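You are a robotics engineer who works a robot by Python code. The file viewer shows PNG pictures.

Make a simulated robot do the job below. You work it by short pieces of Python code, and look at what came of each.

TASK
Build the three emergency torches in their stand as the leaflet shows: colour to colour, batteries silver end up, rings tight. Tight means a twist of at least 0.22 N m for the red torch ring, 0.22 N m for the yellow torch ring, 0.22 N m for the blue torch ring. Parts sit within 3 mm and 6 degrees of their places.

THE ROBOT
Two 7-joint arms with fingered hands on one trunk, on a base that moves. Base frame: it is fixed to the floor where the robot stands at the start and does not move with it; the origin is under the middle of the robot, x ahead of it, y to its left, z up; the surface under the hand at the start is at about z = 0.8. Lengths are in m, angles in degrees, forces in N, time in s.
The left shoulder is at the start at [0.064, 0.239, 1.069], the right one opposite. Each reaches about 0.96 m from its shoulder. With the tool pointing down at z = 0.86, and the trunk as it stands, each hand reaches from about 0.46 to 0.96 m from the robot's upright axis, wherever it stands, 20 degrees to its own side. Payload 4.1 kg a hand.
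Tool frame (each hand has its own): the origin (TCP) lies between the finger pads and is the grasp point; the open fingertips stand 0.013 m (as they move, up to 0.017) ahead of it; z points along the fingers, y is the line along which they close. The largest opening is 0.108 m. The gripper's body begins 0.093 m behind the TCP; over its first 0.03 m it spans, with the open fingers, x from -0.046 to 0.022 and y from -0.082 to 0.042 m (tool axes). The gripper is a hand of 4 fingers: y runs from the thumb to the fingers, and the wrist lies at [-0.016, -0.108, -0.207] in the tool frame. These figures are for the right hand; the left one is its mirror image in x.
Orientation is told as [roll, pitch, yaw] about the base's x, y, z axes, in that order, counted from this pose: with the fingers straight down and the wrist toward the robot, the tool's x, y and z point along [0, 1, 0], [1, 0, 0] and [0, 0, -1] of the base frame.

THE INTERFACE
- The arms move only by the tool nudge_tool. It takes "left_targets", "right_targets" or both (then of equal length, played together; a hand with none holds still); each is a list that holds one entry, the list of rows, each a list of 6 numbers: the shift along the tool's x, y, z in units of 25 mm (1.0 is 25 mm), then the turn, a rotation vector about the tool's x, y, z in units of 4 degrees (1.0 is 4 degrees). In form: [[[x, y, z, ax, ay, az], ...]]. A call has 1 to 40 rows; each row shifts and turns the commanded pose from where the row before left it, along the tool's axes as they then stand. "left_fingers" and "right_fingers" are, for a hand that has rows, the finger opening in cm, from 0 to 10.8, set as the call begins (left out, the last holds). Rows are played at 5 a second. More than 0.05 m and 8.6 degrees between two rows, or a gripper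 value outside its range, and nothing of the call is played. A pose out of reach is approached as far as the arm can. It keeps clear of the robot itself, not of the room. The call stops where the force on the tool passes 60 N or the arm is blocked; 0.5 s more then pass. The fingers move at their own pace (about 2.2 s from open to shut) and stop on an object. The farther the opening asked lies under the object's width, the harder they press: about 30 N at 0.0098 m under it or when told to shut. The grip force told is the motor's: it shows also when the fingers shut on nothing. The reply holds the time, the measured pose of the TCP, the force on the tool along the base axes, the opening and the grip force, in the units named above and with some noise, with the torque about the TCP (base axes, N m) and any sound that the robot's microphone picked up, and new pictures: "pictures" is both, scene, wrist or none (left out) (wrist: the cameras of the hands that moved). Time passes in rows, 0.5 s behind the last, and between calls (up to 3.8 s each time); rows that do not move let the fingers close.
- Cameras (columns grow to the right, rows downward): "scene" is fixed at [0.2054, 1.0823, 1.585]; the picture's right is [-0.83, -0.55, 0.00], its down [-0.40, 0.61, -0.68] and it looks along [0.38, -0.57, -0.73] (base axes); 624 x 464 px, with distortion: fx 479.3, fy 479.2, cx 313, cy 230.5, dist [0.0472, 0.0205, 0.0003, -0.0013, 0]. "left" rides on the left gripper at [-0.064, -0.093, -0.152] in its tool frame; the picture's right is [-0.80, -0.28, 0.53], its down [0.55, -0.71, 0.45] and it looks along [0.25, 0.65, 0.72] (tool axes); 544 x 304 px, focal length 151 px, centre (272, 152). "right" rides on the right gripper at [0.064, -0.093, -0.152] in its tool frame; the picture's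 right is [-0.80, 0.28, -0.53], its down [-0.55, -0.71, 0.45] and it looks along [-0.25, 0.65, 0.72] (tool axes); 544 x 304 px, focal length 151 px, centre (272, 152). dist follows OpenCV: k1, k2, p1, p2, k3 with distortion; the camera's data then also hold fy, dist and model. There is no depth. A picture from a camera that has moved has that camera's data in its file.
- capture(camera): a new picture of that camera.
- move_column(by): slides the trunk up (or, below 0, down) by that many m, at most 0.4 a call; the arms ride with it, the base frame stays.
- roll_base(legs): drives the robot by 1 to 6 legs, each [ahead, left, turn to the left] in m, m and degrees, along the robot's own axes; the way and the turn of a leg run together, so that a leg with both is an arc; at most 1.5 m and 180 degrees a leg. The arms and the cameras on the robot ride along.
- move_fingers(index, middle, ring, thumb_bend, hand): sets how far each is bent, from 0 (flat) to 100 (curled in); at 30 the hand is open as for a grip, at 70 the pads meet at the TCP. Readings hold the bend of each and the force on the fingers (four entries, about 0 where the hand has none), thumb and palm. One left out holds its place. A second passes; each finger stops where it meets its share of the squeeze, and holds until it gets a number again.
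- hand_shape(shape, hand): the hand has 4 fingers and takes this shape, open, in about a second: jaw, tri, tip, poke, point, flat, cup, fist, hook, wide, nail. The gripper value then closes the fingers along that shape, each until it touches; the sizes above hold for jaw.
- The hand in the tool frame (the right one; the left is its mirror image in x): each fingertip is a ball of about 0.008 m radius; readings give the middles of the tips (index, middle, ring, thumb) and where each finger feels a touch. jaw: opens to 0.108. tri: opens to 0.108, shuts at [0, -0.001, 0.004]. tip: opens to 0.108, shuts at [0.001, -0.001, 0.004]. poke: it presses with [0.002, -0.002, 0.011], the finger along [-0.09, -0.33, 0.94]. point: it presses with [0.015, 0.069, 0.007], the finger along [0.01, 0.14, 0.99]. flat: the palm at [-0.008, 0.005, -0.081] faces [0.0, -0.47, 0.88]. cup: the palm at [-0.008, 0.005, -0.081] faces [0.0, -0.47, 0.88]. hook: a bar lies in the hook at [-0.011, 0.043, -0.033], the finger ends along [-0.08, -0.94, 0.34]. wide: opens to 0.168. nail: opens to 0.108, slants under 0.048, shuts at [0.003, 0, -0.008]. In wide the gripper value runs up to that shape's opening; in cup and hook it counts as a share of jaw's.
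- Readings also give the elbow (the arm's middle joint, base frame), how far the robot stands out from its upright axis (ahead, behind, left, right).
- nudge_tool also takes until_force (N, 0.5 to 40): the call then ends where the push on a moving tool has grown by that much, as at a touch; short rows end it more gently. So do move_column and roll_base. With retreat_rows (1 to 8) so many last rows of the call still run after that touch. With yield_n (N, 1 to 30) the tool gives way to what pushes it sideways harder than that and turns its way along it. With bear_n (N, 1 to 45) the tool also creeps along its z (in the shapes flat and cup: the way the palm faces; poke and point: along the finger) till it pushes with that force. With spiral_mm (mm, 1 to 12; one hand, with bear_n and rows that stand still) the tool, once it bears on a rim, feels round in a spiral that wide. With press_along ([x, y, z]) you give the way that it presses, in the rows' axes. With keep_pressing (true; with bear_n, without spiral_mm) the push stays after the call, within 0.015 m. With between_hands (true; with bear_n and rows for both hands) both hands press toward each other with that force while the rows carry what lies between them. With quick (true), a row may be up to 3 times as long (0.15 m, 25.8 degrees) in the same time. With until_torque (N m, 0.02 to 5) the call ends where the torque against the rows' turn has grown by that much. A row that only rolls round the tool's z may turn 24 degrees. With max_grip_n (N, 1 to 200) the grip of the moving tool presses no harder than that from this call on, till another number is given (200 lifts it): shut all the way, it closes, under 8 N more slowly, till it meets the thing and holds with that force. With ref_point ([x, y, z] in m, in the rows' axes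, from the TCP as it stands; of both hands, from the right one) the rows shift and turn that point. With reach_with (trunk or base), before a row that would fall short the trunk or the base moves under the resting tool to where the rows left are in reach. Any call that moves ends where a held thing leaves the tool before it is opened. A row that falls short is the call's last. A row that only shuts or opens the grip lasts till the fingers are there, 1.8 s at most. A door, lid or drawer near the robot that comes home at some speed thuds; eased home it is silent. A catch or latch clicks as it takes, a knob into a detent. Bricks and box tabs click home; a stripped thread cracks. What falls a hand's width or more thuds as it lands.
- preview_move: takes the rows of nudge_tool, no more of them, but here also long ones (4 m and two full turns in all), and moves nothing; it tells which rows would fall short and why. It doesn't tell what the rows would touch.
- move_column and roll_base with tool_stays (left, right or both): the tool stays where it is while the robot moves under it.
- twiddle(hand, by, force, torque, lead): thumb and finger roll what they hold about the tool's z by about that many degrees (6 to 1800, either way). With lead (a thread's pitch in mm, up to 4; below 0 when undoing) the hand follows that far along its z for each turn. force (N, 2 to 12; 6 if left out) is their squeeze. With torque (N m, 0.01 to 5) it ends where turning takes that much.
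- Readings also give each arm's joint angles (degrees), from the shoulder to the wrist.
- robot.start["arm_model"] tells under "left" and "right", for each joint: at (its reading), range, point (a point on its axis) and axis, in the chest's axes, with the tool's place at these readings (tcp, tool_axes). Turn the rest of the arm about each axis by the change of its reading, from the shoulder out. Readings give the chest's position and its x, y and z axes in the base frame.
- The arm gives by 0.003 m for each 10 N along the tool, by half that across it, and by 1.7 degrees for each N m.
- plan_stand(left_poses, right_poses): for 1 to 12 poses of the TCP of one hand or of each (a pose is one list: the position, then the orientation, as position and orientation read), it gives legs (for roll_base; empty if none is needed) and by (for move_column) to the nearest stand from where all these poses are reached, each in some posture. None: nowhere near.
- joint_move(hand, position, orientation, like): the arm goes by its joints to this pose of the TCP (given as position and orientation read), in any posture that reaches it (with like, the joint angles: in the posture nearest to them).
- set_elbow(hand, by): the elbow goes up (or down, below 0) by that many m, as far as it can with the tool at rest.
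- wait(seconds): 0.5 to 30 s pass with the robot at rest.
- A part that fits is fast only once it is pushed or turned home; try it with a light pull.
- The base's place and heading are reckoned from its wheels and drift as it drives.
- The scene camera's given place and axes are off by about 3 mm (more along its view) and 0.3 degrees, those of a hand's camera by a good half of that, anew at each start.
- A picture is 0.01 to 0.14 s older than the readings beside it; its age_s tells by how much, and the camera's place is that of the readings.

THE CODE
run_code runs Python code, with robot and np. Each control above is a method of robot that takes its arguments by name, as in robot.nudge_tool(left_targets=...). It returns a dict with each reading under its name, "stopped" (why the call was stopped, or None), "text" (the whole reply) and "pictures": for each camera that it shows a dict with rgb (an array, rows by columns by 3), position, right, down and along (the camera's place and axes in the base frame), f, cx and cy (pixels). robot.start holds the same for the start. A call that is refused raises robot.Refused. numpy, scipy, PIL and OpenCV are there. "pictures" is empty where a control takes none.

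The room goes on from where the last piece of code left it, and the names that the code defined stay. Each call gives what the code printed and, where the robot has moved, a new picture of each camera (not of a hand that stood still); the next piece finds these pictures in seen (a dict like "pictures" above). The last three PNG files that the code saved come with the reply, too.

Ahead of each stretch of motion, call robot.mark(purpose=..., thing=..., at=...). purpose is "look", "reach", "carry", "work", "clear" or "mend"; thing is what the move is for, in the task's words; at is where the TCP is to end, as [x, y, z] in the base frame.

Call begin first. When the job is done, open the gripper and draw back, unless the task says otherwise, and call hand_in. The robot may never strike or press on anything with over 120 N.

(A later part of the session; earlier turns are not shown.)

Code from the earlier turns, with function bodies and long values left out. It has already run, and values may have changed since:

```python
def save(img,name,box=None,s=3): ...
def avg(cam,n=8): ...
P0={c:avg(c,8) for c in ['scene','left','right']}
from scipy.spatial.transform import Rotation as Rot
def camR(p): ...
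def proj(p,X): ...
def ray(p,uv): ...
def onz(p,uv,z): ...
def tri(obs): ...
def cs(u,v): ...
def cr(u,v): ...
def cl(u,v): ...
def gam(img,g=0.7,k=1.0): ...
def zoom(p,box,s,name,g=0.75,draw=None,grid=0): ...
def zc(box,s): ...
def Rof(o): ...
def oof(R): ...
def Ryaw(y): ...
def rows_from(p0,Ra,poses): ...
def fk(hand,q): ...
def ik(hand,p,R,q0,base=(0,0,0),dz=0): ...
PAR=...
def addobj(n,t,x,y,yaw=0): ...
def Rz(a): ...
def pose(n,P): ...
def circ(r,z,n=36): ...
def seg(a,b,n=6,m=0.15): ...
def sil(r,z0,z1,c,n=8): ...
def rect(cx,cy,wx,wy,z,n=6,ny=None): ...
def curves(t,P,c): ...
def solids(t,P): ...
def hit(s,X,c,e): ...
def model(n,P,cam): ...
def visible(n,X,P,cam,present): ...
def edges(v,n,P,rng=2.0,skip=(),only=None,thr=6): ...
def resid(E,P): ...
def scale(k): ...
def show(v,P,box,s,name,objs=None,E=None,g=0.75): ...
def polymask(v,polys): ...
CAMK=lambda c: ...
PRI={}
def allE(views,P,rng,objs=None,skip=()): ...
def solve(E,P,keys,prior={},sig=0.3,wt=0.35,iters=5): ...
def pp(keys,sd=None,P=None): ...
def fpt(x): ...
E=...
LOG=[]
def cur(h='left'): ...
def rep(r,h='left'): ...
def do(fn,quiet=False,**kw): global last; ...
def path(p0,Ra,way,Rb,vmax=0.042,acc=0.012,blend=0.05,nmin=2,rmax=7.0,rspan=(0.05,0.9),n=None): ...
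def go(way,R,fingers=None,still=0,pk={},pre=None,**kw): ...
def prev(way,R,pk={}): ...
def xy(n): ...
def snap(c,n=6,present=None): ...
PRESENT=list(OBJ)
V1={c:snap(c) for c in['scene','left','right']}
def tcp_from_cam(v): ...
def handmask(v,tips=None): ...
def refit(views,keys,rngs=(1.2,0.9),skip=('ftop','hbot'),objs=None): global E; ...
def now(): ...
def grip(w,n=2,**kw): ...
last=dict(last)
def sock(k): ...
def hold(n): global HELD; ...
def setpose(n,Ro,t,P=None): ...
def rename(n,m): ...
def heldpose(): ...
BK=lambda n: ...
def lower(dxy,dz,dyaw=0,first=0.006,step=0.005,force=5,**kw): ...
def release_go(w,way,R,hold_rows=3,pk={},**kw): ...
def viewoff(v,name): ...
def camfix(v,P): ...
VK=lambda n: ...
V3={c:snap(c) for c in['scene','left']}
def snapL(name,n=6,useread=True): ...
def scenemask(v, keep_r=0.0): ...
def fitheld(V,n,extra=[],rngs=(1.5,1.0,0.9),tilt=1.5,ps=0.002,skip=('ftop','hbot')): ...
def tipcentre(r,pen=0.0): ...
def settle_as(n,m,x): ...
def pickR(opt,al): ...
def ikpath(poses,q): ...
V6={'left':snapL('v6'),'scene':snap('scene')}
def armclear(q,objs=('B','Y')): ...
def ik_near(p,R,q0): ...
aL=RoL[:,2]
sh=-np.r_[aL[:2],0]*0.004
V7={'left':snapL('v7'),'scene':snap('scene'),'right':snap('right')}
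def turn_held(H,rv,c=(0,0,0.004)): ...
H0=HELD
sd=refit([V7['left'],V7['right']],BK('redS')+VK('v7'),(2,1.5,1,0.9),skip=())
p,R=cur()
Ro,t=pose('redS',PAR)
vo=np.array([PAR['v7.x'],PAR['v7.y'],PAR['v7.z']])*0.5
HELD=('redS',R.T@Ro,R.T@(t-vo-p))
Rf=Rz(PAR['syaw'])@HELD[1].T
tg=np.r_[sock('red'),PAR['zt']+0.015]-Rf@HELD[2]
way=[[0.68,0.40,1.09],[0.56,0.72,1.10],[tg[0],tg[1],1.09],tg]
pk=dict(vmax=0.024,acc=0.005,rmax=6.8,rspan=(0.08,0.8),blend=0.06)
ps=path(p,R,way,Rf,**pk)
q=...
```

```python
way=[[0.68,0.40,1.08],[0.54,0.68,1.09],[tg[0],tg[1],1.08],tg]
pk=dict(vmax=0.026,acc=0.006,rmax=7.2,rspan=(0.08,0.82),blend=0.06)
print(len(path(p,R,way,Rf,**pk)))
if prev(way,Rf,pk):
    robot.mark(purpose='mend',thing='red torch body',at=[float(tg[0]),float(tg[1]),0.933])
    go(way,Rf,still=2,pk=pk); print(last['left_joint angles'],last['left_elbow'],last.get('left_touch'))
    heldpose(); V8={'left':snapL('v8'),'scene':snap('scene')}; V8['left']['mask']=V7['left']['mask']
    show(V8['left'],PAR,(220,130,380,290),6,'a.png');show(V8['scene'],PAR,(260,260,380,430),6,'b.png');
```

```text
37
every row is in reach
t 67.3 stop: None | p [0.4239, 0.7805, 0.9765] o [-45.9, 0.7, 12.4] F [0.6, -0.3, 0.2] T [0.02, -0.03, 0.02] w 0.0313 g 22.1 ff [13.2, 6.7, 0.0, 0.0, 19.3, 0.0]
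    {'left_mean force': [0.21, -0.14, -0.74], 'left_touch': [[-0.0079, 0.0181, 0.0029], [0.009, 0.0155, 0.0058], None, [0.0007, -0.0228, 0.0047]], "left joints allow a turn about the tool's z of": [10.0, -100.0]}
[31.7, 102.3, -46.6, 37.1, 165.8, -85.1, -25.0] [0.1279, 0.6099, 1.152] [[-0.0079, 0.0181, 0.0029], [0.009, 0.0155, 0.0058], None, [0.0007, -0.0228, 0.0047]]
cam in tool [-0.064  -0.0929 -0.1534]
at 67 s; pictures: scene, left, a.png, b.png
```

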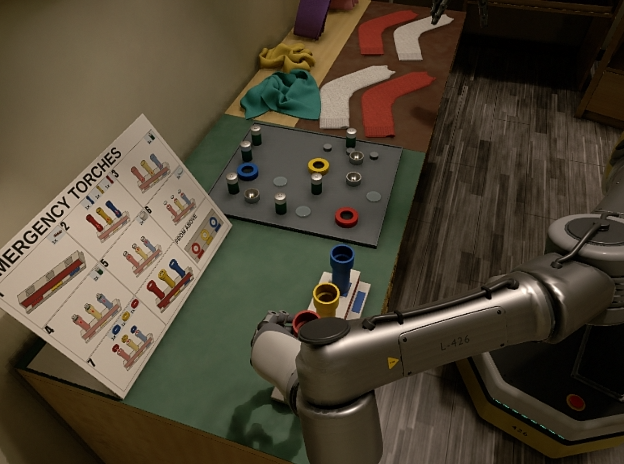

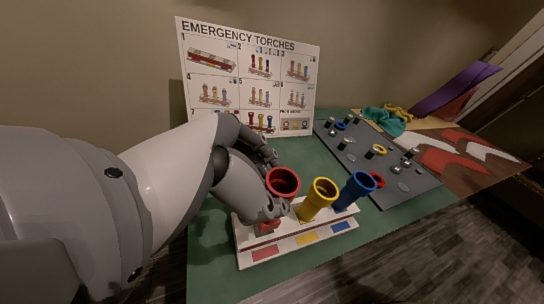

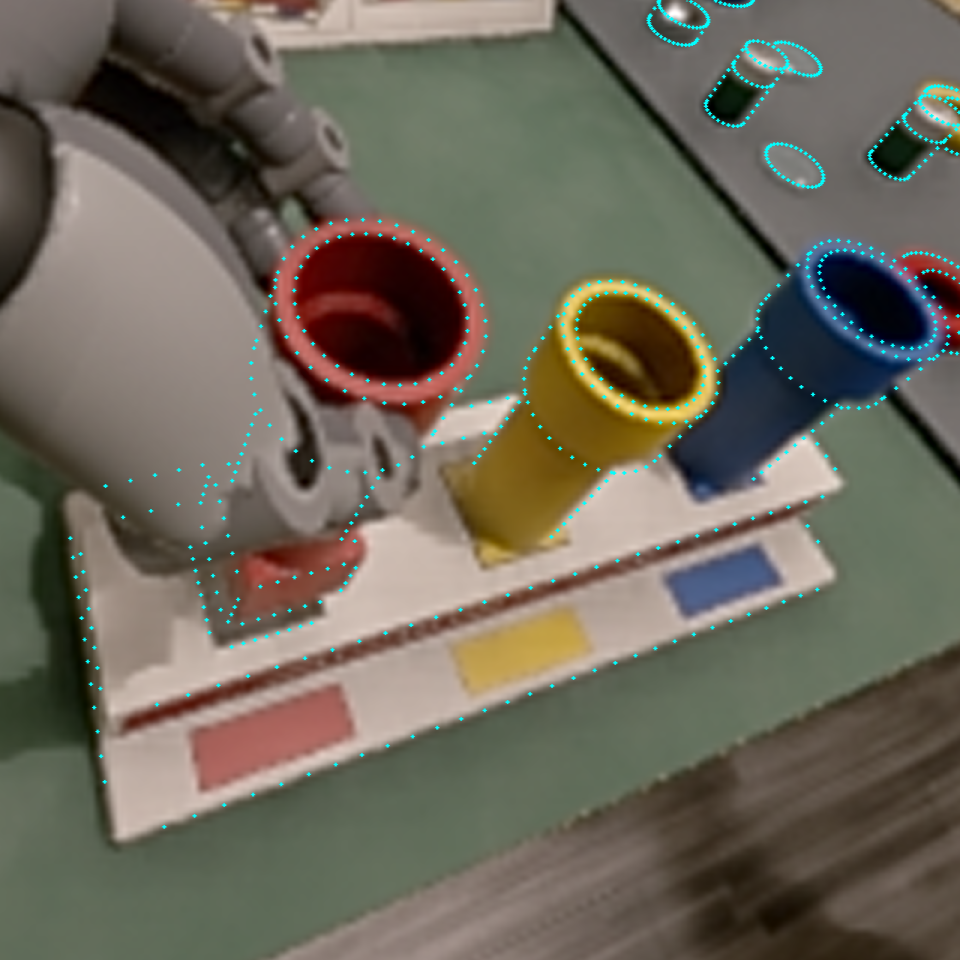

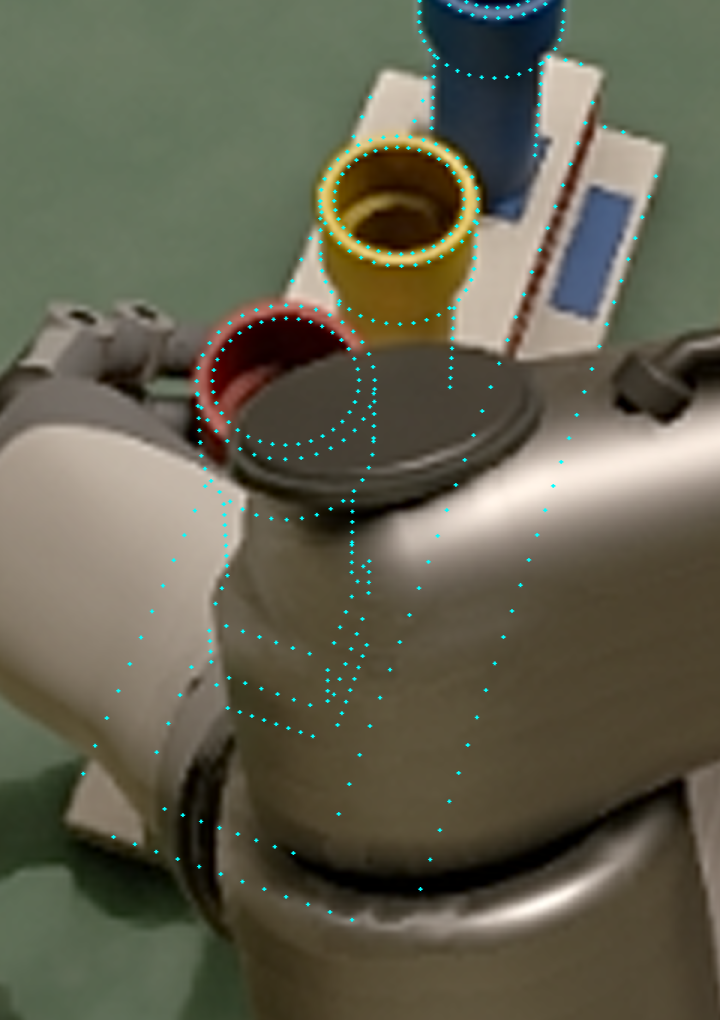

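```python
polymask(V8['scene'],[[(240,330),(292,333),(299,334),(300,324),(310,319),(335,316),(420,310),(624,200),(624,464),(240,464)]])
print('pred',end=' ');pp(BK('redS'))
for k in BK('redS'): PRI[k]=(PAR[k],2 if scale(k)==1 else 0.003)
for k in 'xyz': PRI['v8.'+k]=(0,0.0012)
sd=refit([V8['left'],V8['scene']],BK('redS')+VK('v8')+['Y.x','Y.y','B.x','B.y'],(2,1.5,1,0.9),skip=('hbot',)); pp(list(sd),sd); print(sock('red'))
show(V8['left'],PAR,(245,160,325,245),12,'a.png',E=E); zoom(V8['left'],(170,10,325,145),8,'b.png',g=1.0);
```

```text
pred redS.x=421.98, redS.y=774.61, redS.z=857.64, redS.yaw=13.82, redS.ax=0.25, redS.ay=-0.01
rms 0.246 n 2472
redS.x=423.39±0.80, redS.y=771.69±0.90, redS.z=858.40±0.92, redS.yaw=14.27±1.54, redS.ax=-0.99±0.37, redS.ay=-0.43±0.33, v8.x=-0.47±0.28, v8.y=0.40±0.31, v8.z=1.93±0.44, v8.rx=-0.02±0.04, v8.ry=0.02±0.04, v8.rz=-0.17±0.03, Y.x=443.95±0.21, Y.y=687.55±0.23, B.x=465.82±0.21, B.y=600.93±0.26
[0.4214 0.7752]
at 67 s; pictures: a.png, b.png
```

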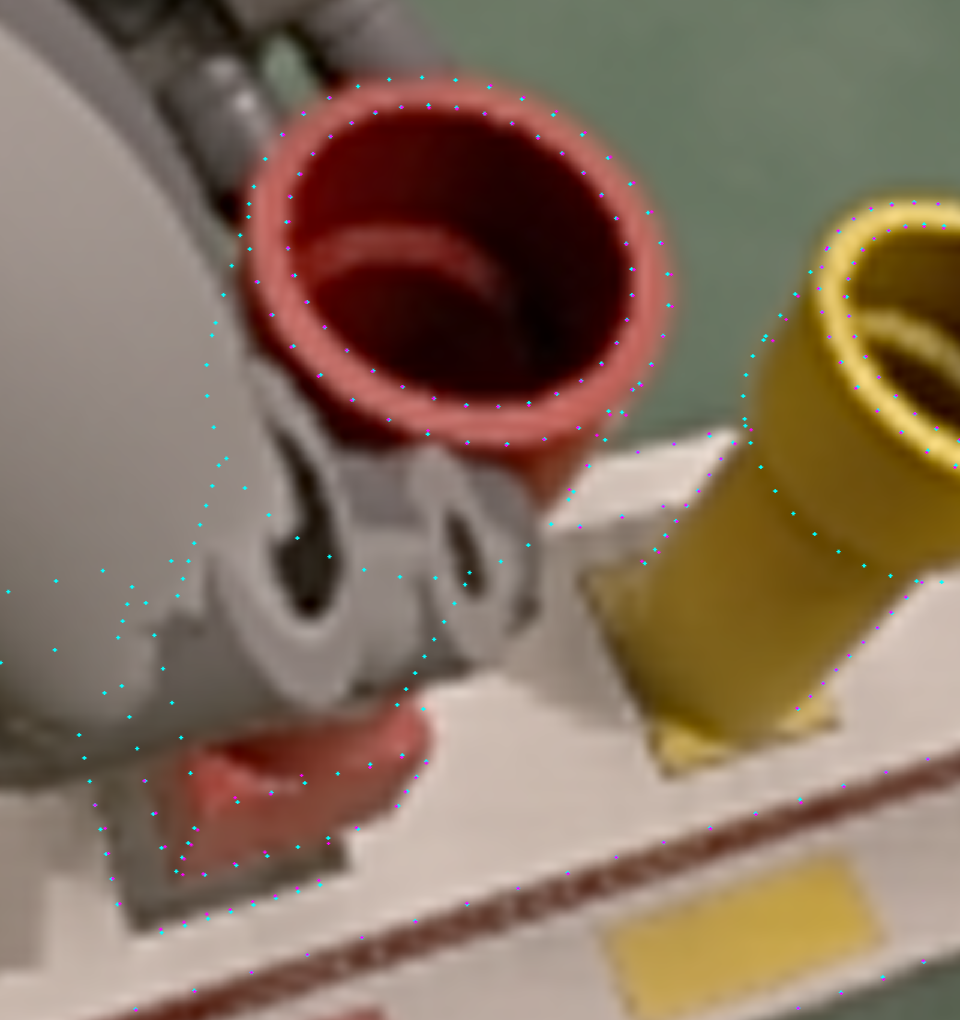

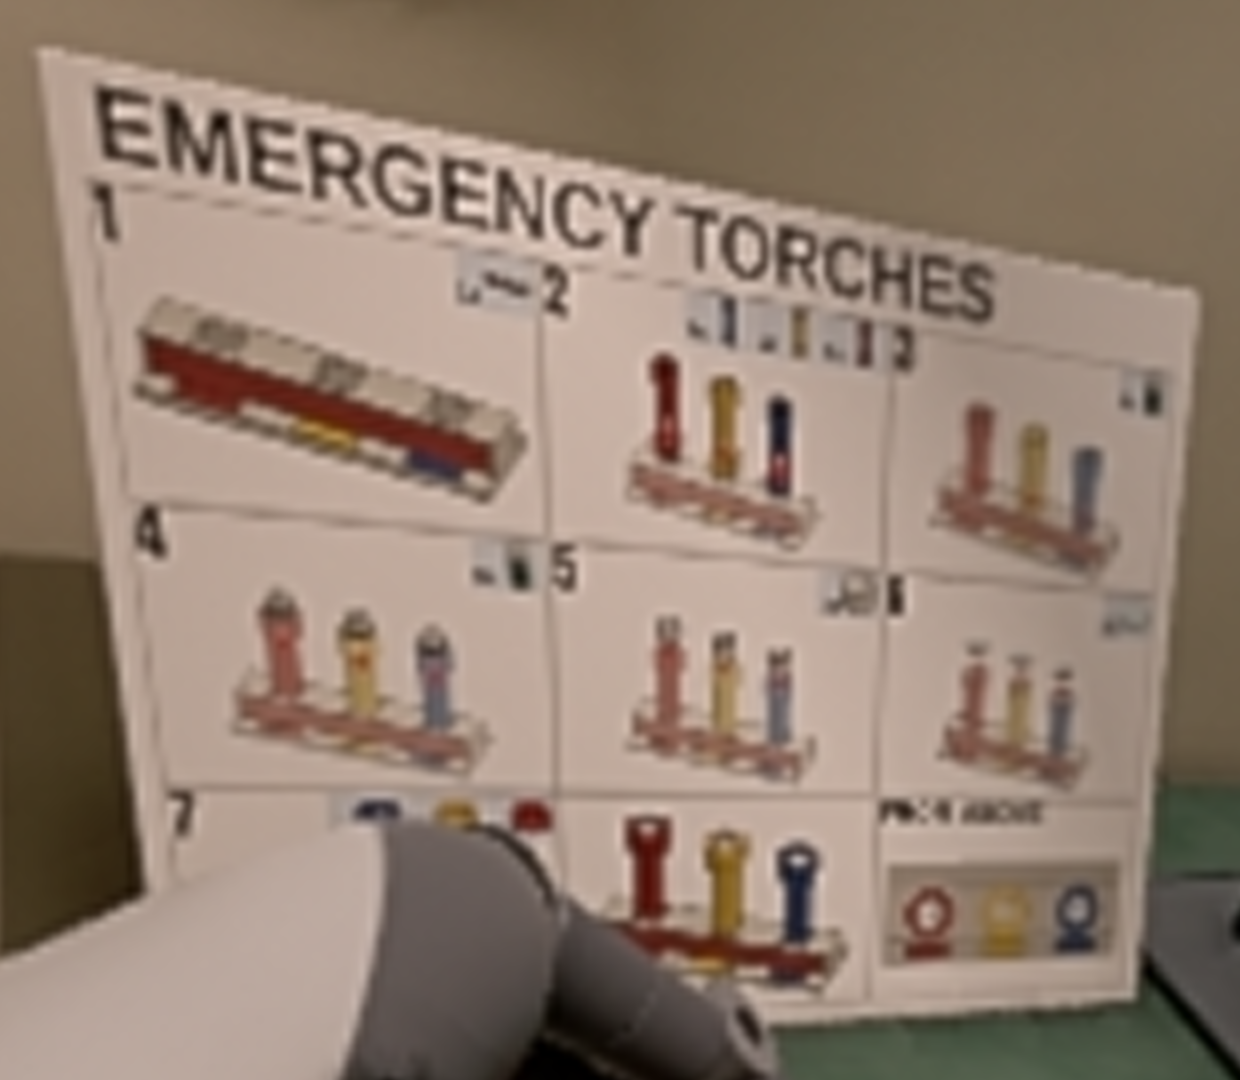

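```python
p,R=cur(); Ro,t=pose('redS',PAR); HELD=('redS',R.T@Ro,R.T@(t-p))
Rf=Rz(PAR['syaw'])@HELD[1].T; at=lambda z:np.r_[sock('red'),z]-Rf@HELD[2]
ps=[(at(z),Rf) for z in (0.855,0.852,0.849,0.846,0.842,0.837,0.832,0.827,0.822,0.817,0.812,0.810)]
rows=rows_from(p,R,ps); pv=robot.preview_move(left_targets=[rows]); print(pv['text'].split('\n')[0])
if 'every row' in pv['text']:
    do('nudge_tool',left_targets=[rows],until_force=3.5); heldpose(); pp(BK('redS')); print(last.get('left_touch'),last['left_joint angles'])
    v=snapL('v9'); show(v,PAR,(235,150,345,260),9,'a.png');
```

```text
every row is in reach
t 70.4 stop: stopped in row 12 (left hand): the force on the tool changed by as much as was asked; the commanded pose now lies on the row's line, as far along as the tool got | p [0.4221, 0.7838, 0.9325] o [-45.2, 1.0, 12.6] F [-0.8, -0.4, 2.3] T [0.02, 0.06, 0.0] w 0.0306 g 21.8 ff [13.1, 6.9, 0.0, 0.1, 19.7, 0.1]
    {'left_touch': [[-0.0076, 0.0182, 0.0027], [0.0077, 0.0158, 0.0049], None, [0.0013, -0.0235, 0.0038]], "left joints allow a turn about the tool's z of": [10.0, -110.0]}
redS.x=420.70, redS.y=776.26, redS.z=814.32, redS.yaw=14.46, redS.ax=-0.37, redS.ay=0.01
[[-0.0076, 0.0182, 0.0027], [0.0077, 0.0158, 0.0049], None, [0.0013, -0.0235, 0.0038]] [19.3, 98.9, -33.5, 38.0, 162.2, -82.5, -26.8]
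cam in tool [-0.0633 -0.0928 -0.154 ]
at 70 s; pictures: scene, left, a.png
```

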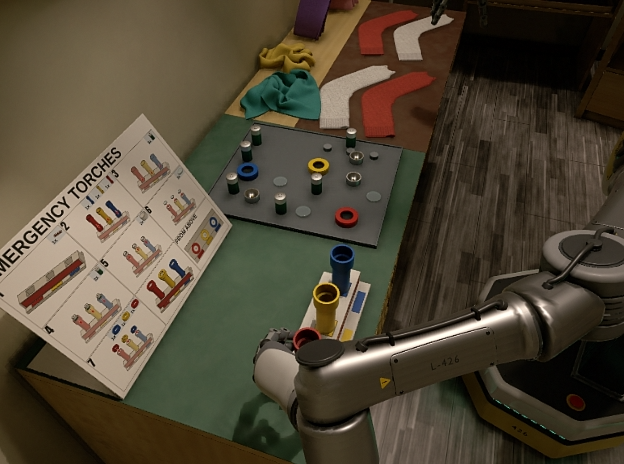

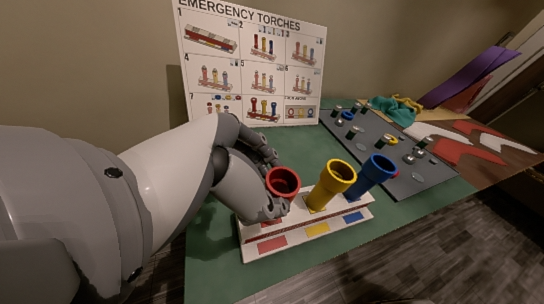

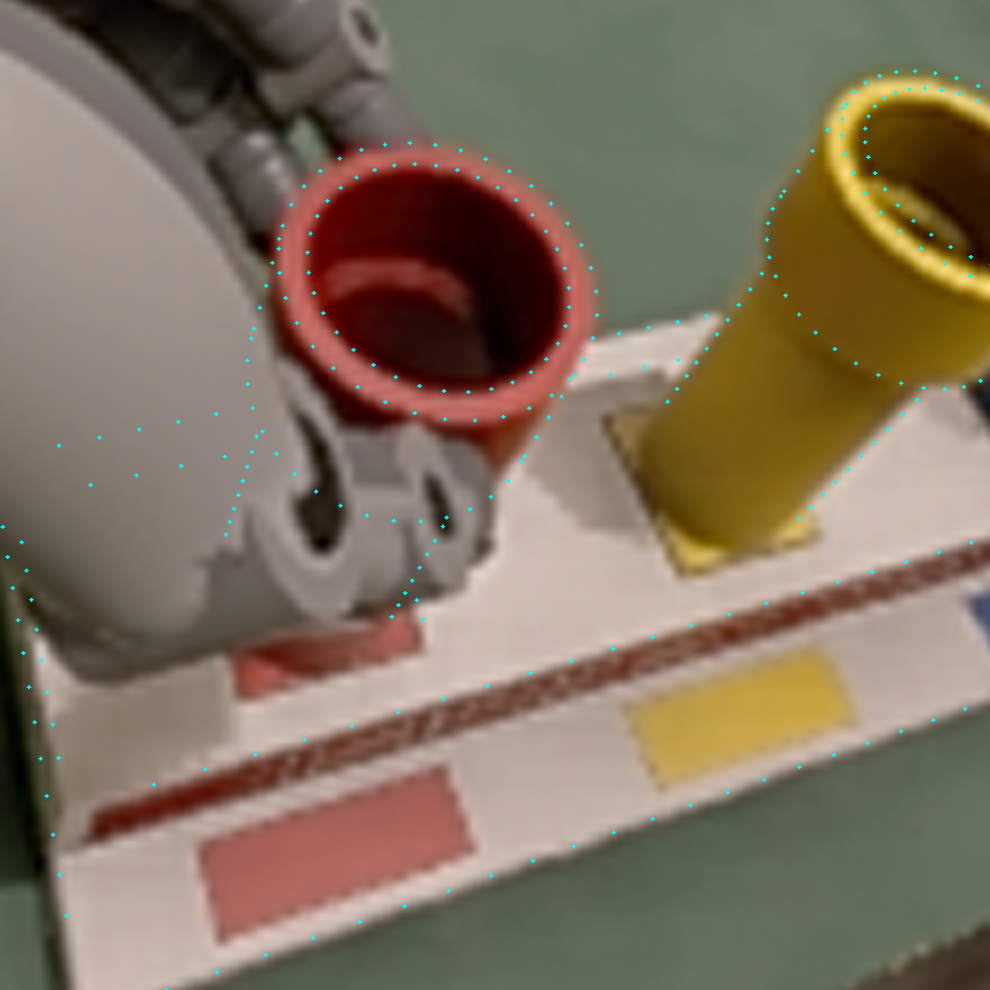

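```python
settle_as('redS','R',np.r_[sock('red'),0.8148]); HELD=None
p,R=cur(); Rb=Ryaw(25); tg=np.r_[xy('b4'),0.90]
way=[[p[0],p[1]+0.02,1.06],[tg[0]-0.02,tg[1]+0.02,1.06],[tg[0],tg[1],0.98],tg]
pk=dict(vmax=0.032,acc=0.006,rspan=(0.15,0.75),blend=0.06)
q=np.array(last['left_joint angles']); ps=path(p,R,way,Rb,**pk); print(len(ps))
for a,B in ps[::3]+[ps[-1],(np.r_[xy('b4'),0.854],Rb)]:
    q=ik_near(a,B,q); print(a.round(3),q.round(),armclear(q,('B','Y','R')))
if prev(way+[np.r_[xy('b4'),0.854]],Rb,pk):
    robot.mark(purpose='clear',thing='red torch body',at=[float(p[0]),float(p[1]),1.04])
    grip(5.6,n=1)
    robot.mark(purpose='reach',thing='battery',at=[float(tg[0]),float(tg[1]),0.854])
    go(way,Rb,still=1,pk=pk); q=np.array(last['left_joint angles']); print(q,armclear(q,('B','Y','R')))
```

```text
26
[0.422 0.785 0.938] [ 22.  98. -33.  36. 159. -84. -26.] (array([0.132, 0.615, 1.119]), [0.317, 0.262, 0.208])
[0.422 0.793 0.989] [ 33.  97. -32.  29. 149. -91. -21.] (array([0.148, 0.611, 1.131]), [0.325, 0.28, 0.239])
[0.451 0.769 1.059] [ 36. 104. -31.  42. 146. -85. -11.] (array([0.127, 0.606, 1.17 ]), [0.354, 0.313, 0.282])
[0.51  0.699 1.06 ] [ 32. 113. -33.  73. 140. -62.   3.] (array([0.093, 0.594, 1.213]), [0.333, 0.299, 0.285])
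[0.569 0.628 1.06 ] [ 39. 107. -29.  92. 106. -60.  32.] (array([0.113, 0.601, 1.192]), [0.304, 0.298, 0.312])
[0.628 0.557 1.06 ] [ 56.  92. -35. 100.  79. -77.  50.] (array([0.197, 0.598, 1.144]), [0.27, 0.279, 0.31])
[0.685 0.49  1.042] [ 66.  79. -43.  98.  65. -87.  57.] (array([0.281, 0.566, 1.118]), [0.225, 0.244, 0.283])
[0.703 0.47  0.958] [ 59.  75. -46. 100.  58. -81.  62.] (array([0.29 , 0.563, 1.079]), [0.179, 0.21, 0.259])
[0.704 0.469 0.906] [ 54.  74. -48. 100.  54. -77.  64.] (array([0.286, 0.564, 1.056]), [0.151, 0.192, 0.248])
[0.704 0.469 0.9  ] [ 54.  74. -48. 100.  54. -76.  65.] (array([0.285, 0.564, 1.053]), [0.148, 0.19, 0.247])
[0.704 0.469 0.854] [ 50.  72. -49. 100.  50. -73.  67.] (array([0.282, 0.564, 1.032]), [0.123, 0.175, 0.239])
every row is in reach
t 72.1 stop: None | p [0.4219, 0.7839, 0.932] o [-45.2, 1.0, 12.5] F [-0.7, 0.6, -0.3] T [0.0, -0.01, -0.01] w 0.0552 g 0.1 ff [0.1, 0.0, 0.0, 0.0, 0.0, 0.0]
    {'left_mean force': [0.05, -0.03, 0.58], "left joints allow a turn about the tool's z of": [10.0, -110.0]}
t 78.0 stop: None | p [0.7045, 0.4676, 0.9018] o [0.3, 0.1, 25.3] F [-0.3, 0.5, 0.5] T [-0.01, 0.0, -0.02] w 0.0554 g 0.1 ff [0.0, 0.0, 0.0, 0.0, 0.0, 0.1]
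    {"left joints allow a turn about the tool's z of": [120.0, -130.0]}
[ 50.2  71.2 -40.3 101.   51.6 -81.1  62.5] (array([0.287, 0.561, 1.033]), [0.141, 0.184, 0.241])
at 78 s; pictures: scene, left
```

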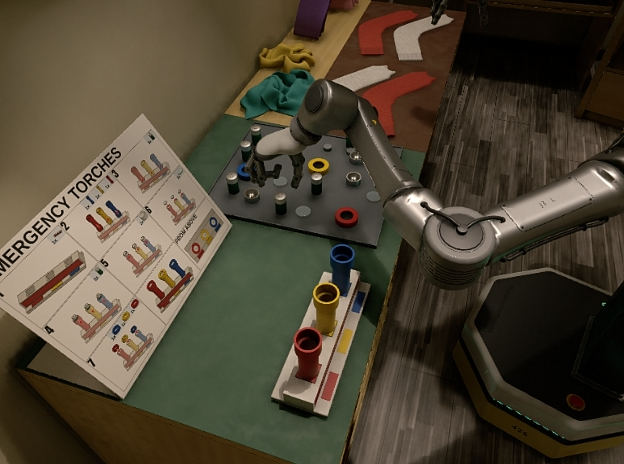

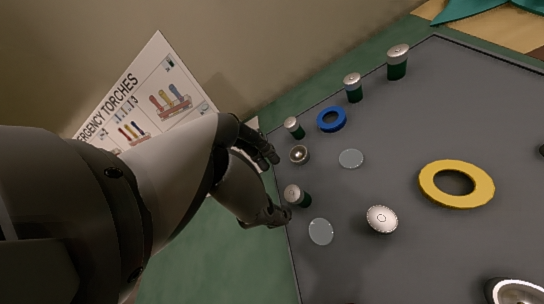

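```python
V10={'left':snapL('v10'),'scene':snap('scene')}; scenemask(V10['scene'])
mat=[n for n in PRESENT if n not in('stand','R','Y','B')]
for n in 'RYB':
    PAR[n+'.z']=0.8147
sd=refit(list(V10.values())+[V1['scene'],V1['left'],V3['left'],V6['left'],P0['right']],VK('v10')+[n+'.'+k for n in mat+['R','Y','B'] for k in 'xy'],(1.5,1,0.9),objs=mat+['R','Y','B']); pp(list(sd),sd); print([sock(k) for k in('red','yel','blu')])
show(V10['left'],PAR,(265,30,505,260),4.5,'a.png');show(V10['scene'],PAR,(265,235,375,420),6,'b.png');
```

```text
cam in tool [-0.0621 -0.0923 -0.1508]
rms 0.263 n 4900
v10.x=0.11±0.24, v10.y=1.04±0.26, v10.z=0.07±0.24, v10.rx=0.08±0.06, v10.ry=-0.01±0.05, v10.rz=0.03±0.04, b1.x=910.29±0.31, b1.y=295.93±0.23, b2.x=889.38±0.25, b2.y=362.74±0.19, b3.x=838.89±0.19, b3.y=476.42±0.19, b4.x=704.14±0.14, b4.y=469.11±0.13, b5.x=672.58±0.13, b5.y=369.08±0.15, b6.x=695.47±0.19, b6.y=169.88±0.20, refl1.x=785.38±0.17, refl1.y=473.38±0.18, refl2.x=615.66±0.18, refl2.y=291.09±0.19, refl3.x=650.55±0.26, refl3.y=216.05±0.30, lens1.x=765.28±0.19, lens1.y=389.44±0.18, lens2.x=659.65±0.15, lens2.y=444.57±0.15, lens3.x=548.49±0.18, lens3.y=312.01±0.20, ringR.x=563.85±0.11, ringR.y=411.40±0.11, ringY.x=713.21±0.12, ringY.y=297.81±0.12, ringB.x=849.47±0.16, ringB.y=409.49±0.13, R.x=421.29±0.23, R.y=775.14±0.26, Y.x=444.14±0.24, Y.y=687.53±0.29, B.x=465.97±0.26, B.y=600.43±0.31
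[array([0.4214, 0.7752]), array([0.4435, 0.688 ]), array([0.4656, 0.6007])]
at 78 s; pictures: a.png, b.png
```

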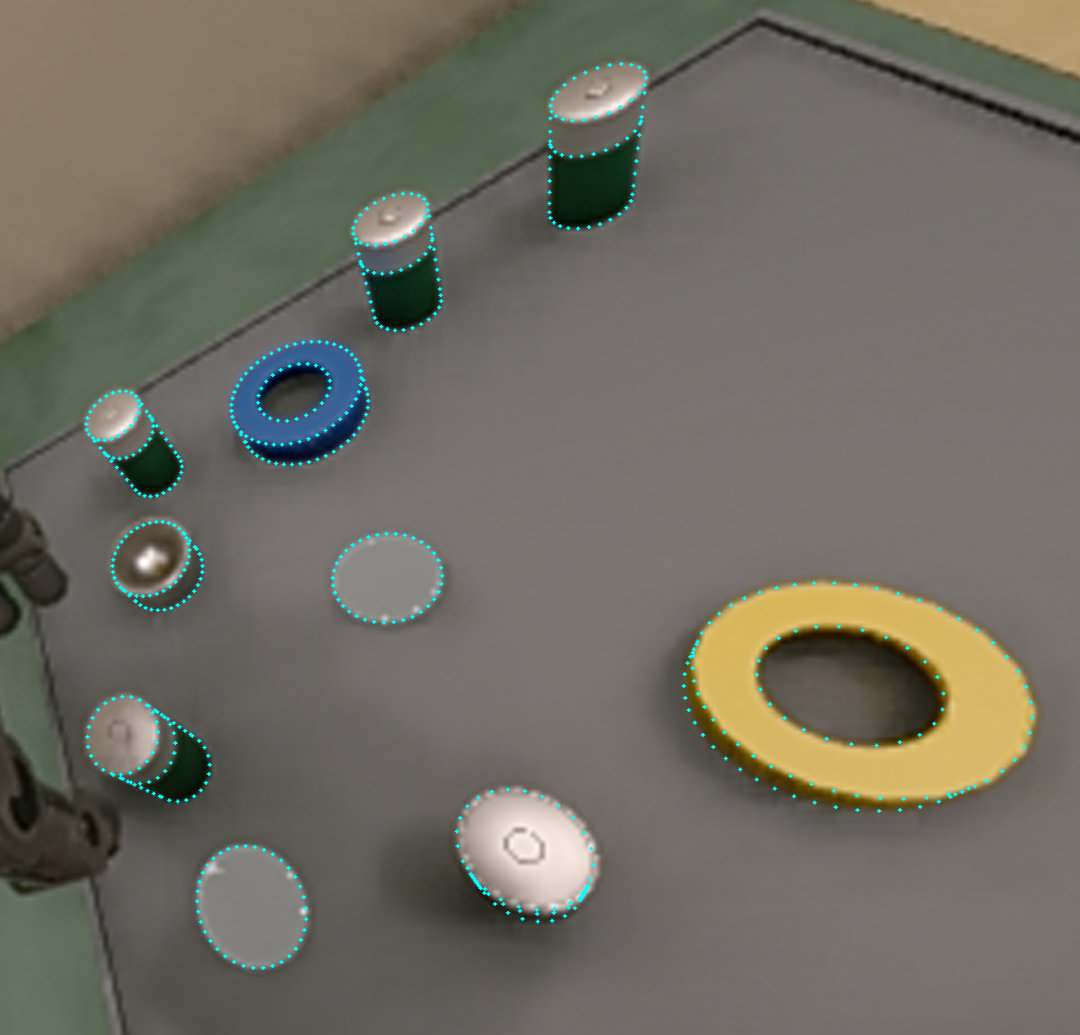

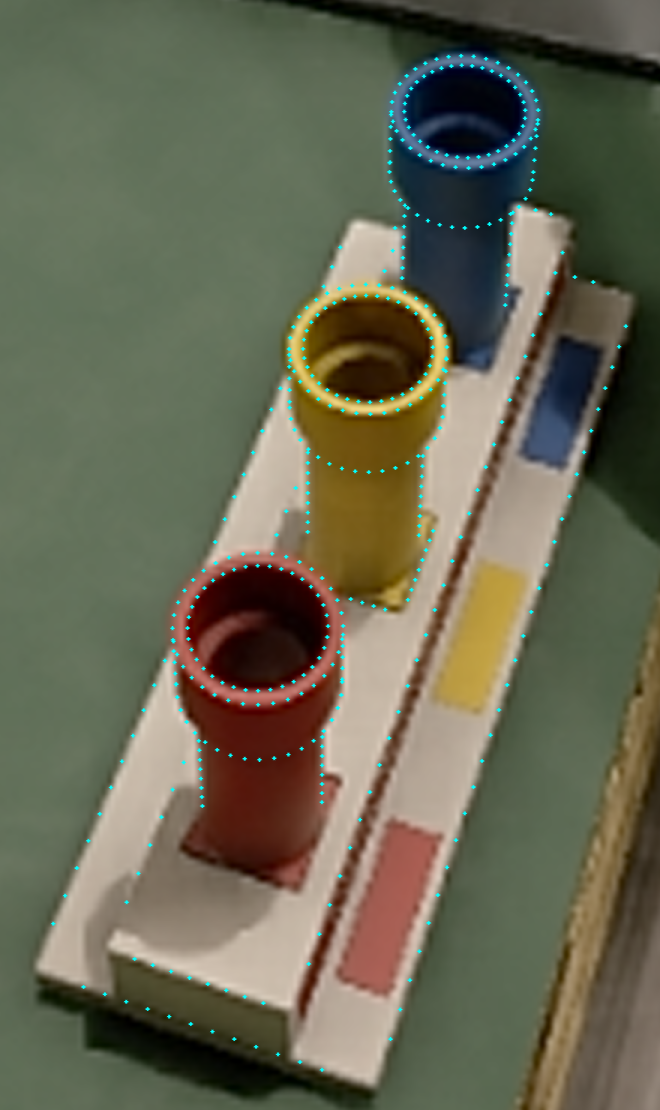

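```python
ZRIM=0.8147+PAR['H']; print(ZRIM)
NV=[10]
def look(scene=True):
    NV[0]+=1; V={'left':snapL('v%d'%NV[0])}
    for k in 'xyz': PRI['v%d.%s'%(NV[0],k)]=(0,0.0008)
    if scene: V['scene']=snap('scene'); scenemask(V['scene'])
    return V
def pick(n,ztcp,wexp,fingers=None,gn=12,off=(0.0,-0.001)):
    p,R=cur(); R=Ryaw(round(oof(R)[2])); tg=np.r_[xy(n),ztcp]-R@np.array([off[0],off[1],0])
    go([np.r_[tg[:2],(p[2]+ztcp)/2],tg],R,fingers=fingers,pk=dict(vmax=0.012,acc=0.005,blend=0.01))
    grip(0,n=1,max_grip_n=gn); c=tipcentre(wexp/2); print('tips',last['left_fingertips'],'centre',c)
    ff=last['left_finger forces']
    if not(ff[4]>2 and ff[0]>0.7 and ff[1]>0.7): print('NOT HELD WELL'); return False
    global HELD
    p,R=cur(); rename(n,n+'h'); HELD=(n+'h',R.T@np.eye(3),np.array([c[0],c[1],p[2]-PAR['zm']])); return True
def carry(t,yaw,gap=0.010,zc=1.05,thing='battery',zend=None):
    p,R=cur(); Rb=Ryaw(yaw); tg=np.r_[xy(t),ZRIM+gap]-Rb@HELD[2]
    way=[[p[0],p[1],zc],[tg[0],tg[1],zc],tg]; pk=dict(vmax=0.035,acc=0.007,blend=0.08,rspan=(0.15,0.85))
    if not prev(way,Rb,pk): return False
    robot.mark(purpose='carry',thing=thing,at=[float(tg[0]),float(tg[1]),float(zend or tg[2])])
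    go(way,Rb,still=2,pk=pk); return last['stopped'] is None
def heldupdate(r):
    global HELD
    c=tipcentre(r); print('tip centre',c); HELD=(HELD[0],HELD[1],np.array([c[0],c[1],HELD[2][2]])); heldpose()
def showhead(V,t,extra=0.03):
    c=np.r_[xy(t),ZRIM+0.01]
    for k,nm,h in(('left','a.png',42),('scene','b.png',36)):
        u=proj(camfix(V[k],PAR),c)[0].round().astype(int); show(V[k],PAR,(u[0]-h,u[1]-h,u[0]+h,u[1]+h),11,nm,E=E)
if pick('b4',0.8545,0.025,fingers=4.4) and carry('R',20,zend=0.958):
    heldupdate(0.0125); V=look(); fitheld(V,HELD[0],extra=['R.x','R.y'],tilt=2,ps=0.0012); showhead(V,'R')
```

```text
0.9437422230665127
t 79.8 stop: None | p [0.706, 0.4711, 0.8532] o [-0.1, 0.0, 24.8] F [0.7, 0.6, -0.6] T [0.03, 0.01, -0.03] w 0.0436 g 0.0 ff [0.0, 0.1, 0.1, 0.0, 0.1, 0.0]
    {"left joints allow a turn about the tool's z of": [120.0, -130.0]}
t 81.3 stop: None | p [0.706, 0.4713, 0.853] o [-0.1, 0.0, 24.8] F [0.0, 1.2, -0.1] T [0.0, -0.01, -0.01] w 0.0194 g 11.3 ff [4.8, 3.4, 0.0, 0.1, 7.6, 0.0]
    {'left_mean force': [-0.06, -0.09, -0.08], 'left_touch': [[-0.0084, 0.0114, 0.0031], [0.0052, 0.0089, 0.004], None, [-0.0014, -0.0139, 0.0026]], "left joints allow a turn about the tool's z of": [120.0, -130.0]}
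tips [[-0.0091, 0.0163, 0.0039], [0.0102, 0.0119, 0.0043], [0.0269, -0.0081, -0.0623], [0.0013, -0.0203, 0.003]] centre [-0.0031 -0.0018  0.019 ]
every row is in reach
t 86.6 stop: None | p [0.4207, 0.7784, 0.9946] o [0.1, -0.1, 19.8] F [0.0, 0.2, -0.5] T [0.0, 0.03, 0.01] w 0.0165 g 11.9 ff [7.8, 4.1, 0.1, 0.0, 10.3, 0.0]
    {'left_mean force': [-0.11, -0.17, -0.88], 'left_touch': [[-0.0083, 0.0103, 0.0031], [0.0054, 0.008, 0.0041], None, [-0.0006, -0.0131, 0.0028]], "left joints allow a turn about the tool's z of": [80.0, -150.0]}
tip centre [-0.0037 -0.0014  0.0185]
cam in tool [-0.0618 -0.0912 -0.1511]
pred b4h.x=420.66, b4h.y=774.57, b4h.z=952.81, b4h.ax=0.22, b4h.ay=-0.03
rms 0.231 n 1791
b4h.x=420.56±0.52, b4h.y=774.54±0.56, b4h.z=952.76±0.65, b4h.ax=-0.73±0.82, b4h.ay=0.92±0.99, v11.x=0.33±0.19, v11.y=0.24±0.20, v11.z=0.85±0.30, v11.rx=0.01±0.04, v11.ry=-0.02±0.03, v11.rz=0.04±0.02, R.x=421.46±0.21, R.y=774.76±0.28
at 87 s; pictures: scene, left, a.png, b.png
```

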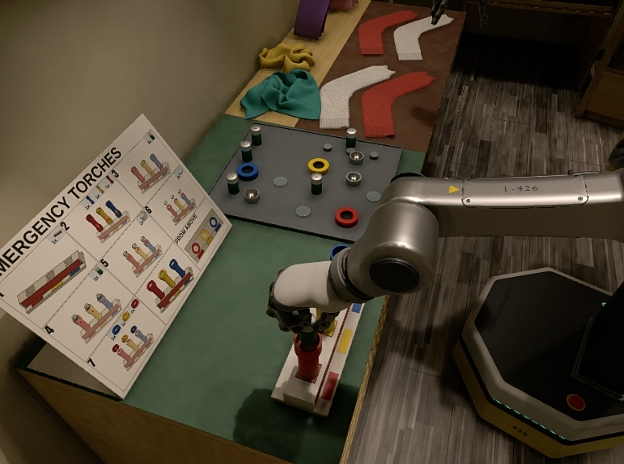

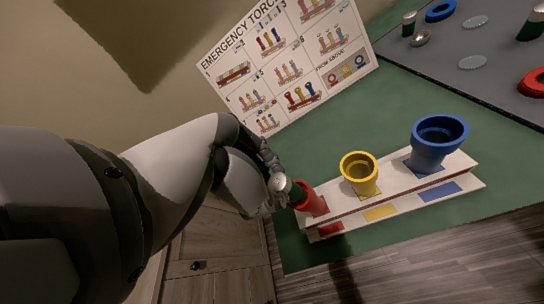

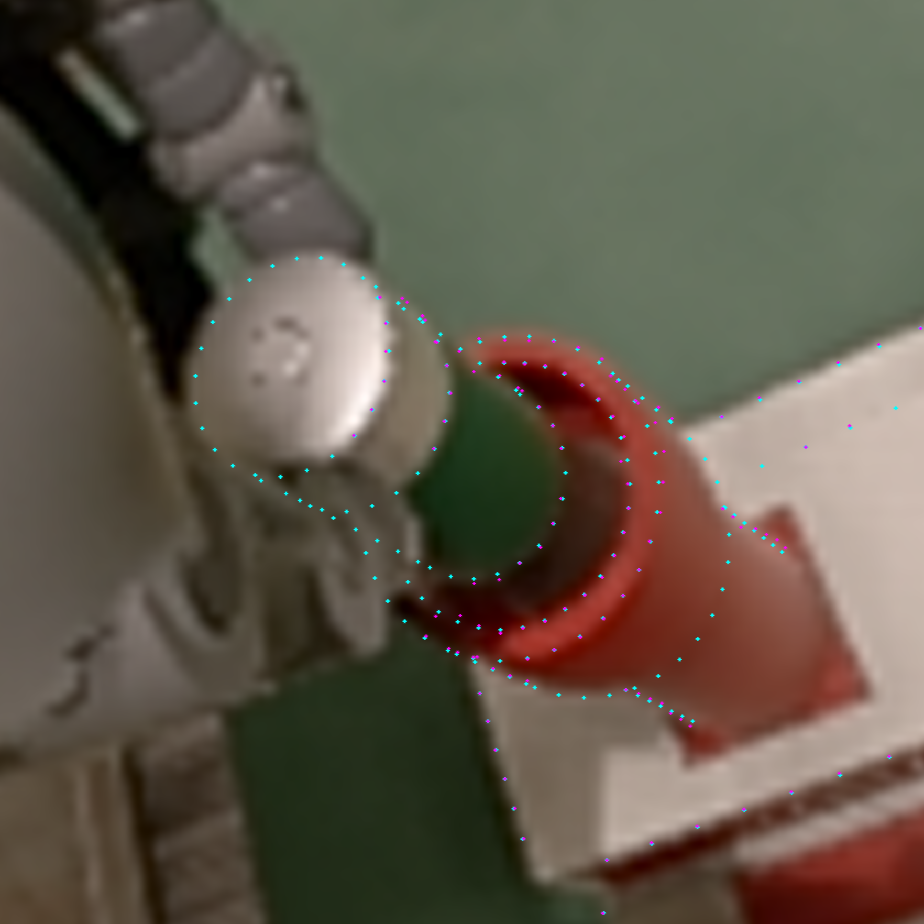

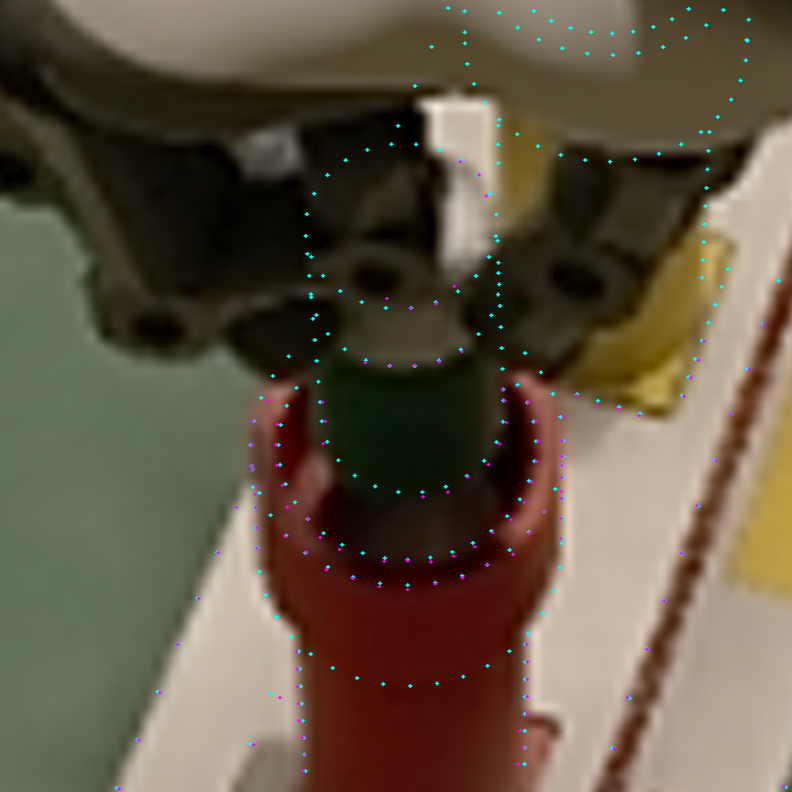

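```python
CMD=[None]
def integ(p,R,rows):
    for r in rows:
        r=np.array(r); p=p+R@r[:3]*0.025; R=R@Rot.from_rotvec(r[3:]*4,degrees=True).as_matrix()
    return p,R
def do(fn,quiet=False,**kw):
    global last
    if CMD[0] is None: CMD[0]=cur()
    r=getattr(robot,fn)(**kw); last=r; LOG.append((fn,{k:v for k,v in r.items() if k!='pictures'}))
    if not quiet: rep(r)
    m=cur()
    if fn=='nudge_tool' and 'left_targets' in kw and not r['stopped'] and not any(k in kw for k in('bear_n','yield_n')):
        p,R=integ(*CMD[0],kw['left_targets'][0]); e=m[0]-p; er=Rot.from_matrix(m[1]@R.T).as_rotvec(); g=0.3 if np.linalg.norm(e)<0.004 else 1
        if not quiet: print('    err mm',(e*1000).round(1),'deg',np.degrees(er).round(1))
        CMD[0]=(p+g*e,Rot.from_rotvec(er*g).as_matrix()@R)
    elif fn in('nudge_tool','twiddle','joint_move'): CMD[0]=m
    return r
def cmd(): return CMD[0] if CMD[0] is not None else cur()
def go(way,R,fingers=None,still=0,pk={},**kw):
    p,Ra=cmd(); rows=rows_from(p,Ra,path(p,Ra,way,R,**pk))+[[0.]*6]*still
    if fingers is not None: kw['left_fingers']=fingers
    return do('nudge_tool',left_targets=[rows],**kw)
p0=cur()[0]; d=0.5*(xy('R')+[0.42129,0.77514])-xy(HELD[0]); print(d)
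lower(d,p0[2]-0.9575,first=0.008,force=3); print(cur()[0]-p0,last.get('left_touch'))
```

```text
[0.0008 0.0004]
t 88.7 stop: None | p [0.4226, 0.7797, 0.9578] o [0.1, -0.1, 19.8] F [-0.1, 0.3, -1.4] T [0.0, 0.0, 0.0] w 0.0166 g 12.2 ff [7.7, 4.0, 0.0, 0.0, 10.0, 0.0]
    {'left_touch': [[-0.0075, 0.0107, 0.0043], [0.0067, 0.008, 0.0041], None, [-0.0009, -0.0144, 0.003]], "left joints allow a turn about the tool's z of": [90.0, -140.0]}
    err mm [1.1 0.9 0.3] deg [0. 0. 0.]
[ 0.0019  0.0013 -0.0368] [[-0.0075, 0.0107, 0.0043], [0.0067, 0.008, 0.0041], None, [-0.0009, -0.0144, 0.003]]
at 89 s; pictures: scene, left
```

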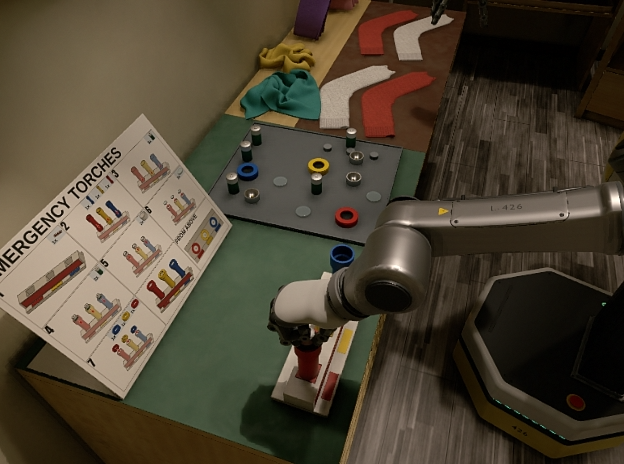

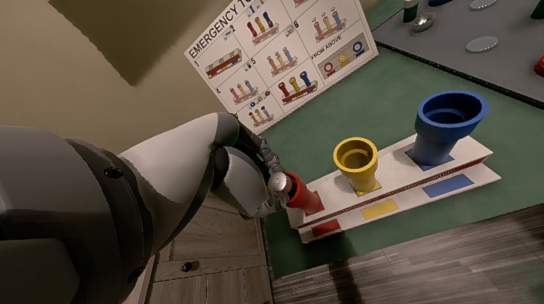

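```python
robot.mark(purpose='clear',thing='battery',at=[float(v) for v in cur()[0]+[0,0,0.05]])
grip(4.4,n=1); PRESENT.remove(HELD[0]); HELD=None
V=look(); E=[]; showhead(V,'R')
```

```text
t 90.2 stop: None | p [0.4218, 0.7782, 0.9581] o [0.1, -0.1, 19.8] F [-0.4, -0.1, -0.4] T [-0.04, -0.01, 0.02] w 0.0426 g 0.1 ff [0.0, 0.1, 0.0, 0.0, 0.1, 0.0]
    {'left_mean force': [-0.17, 0.05, -0.38], "left joints allow a turn about the tool's z of": [90.0, -140.0]}
    err mm [-0.  -0.9  0.5] deg [0. 0. 0.]
cam in tool [-0.0627 -0.0911 -0.1526]
at 90 s; pictures: scene, left, a.png, b.png
```

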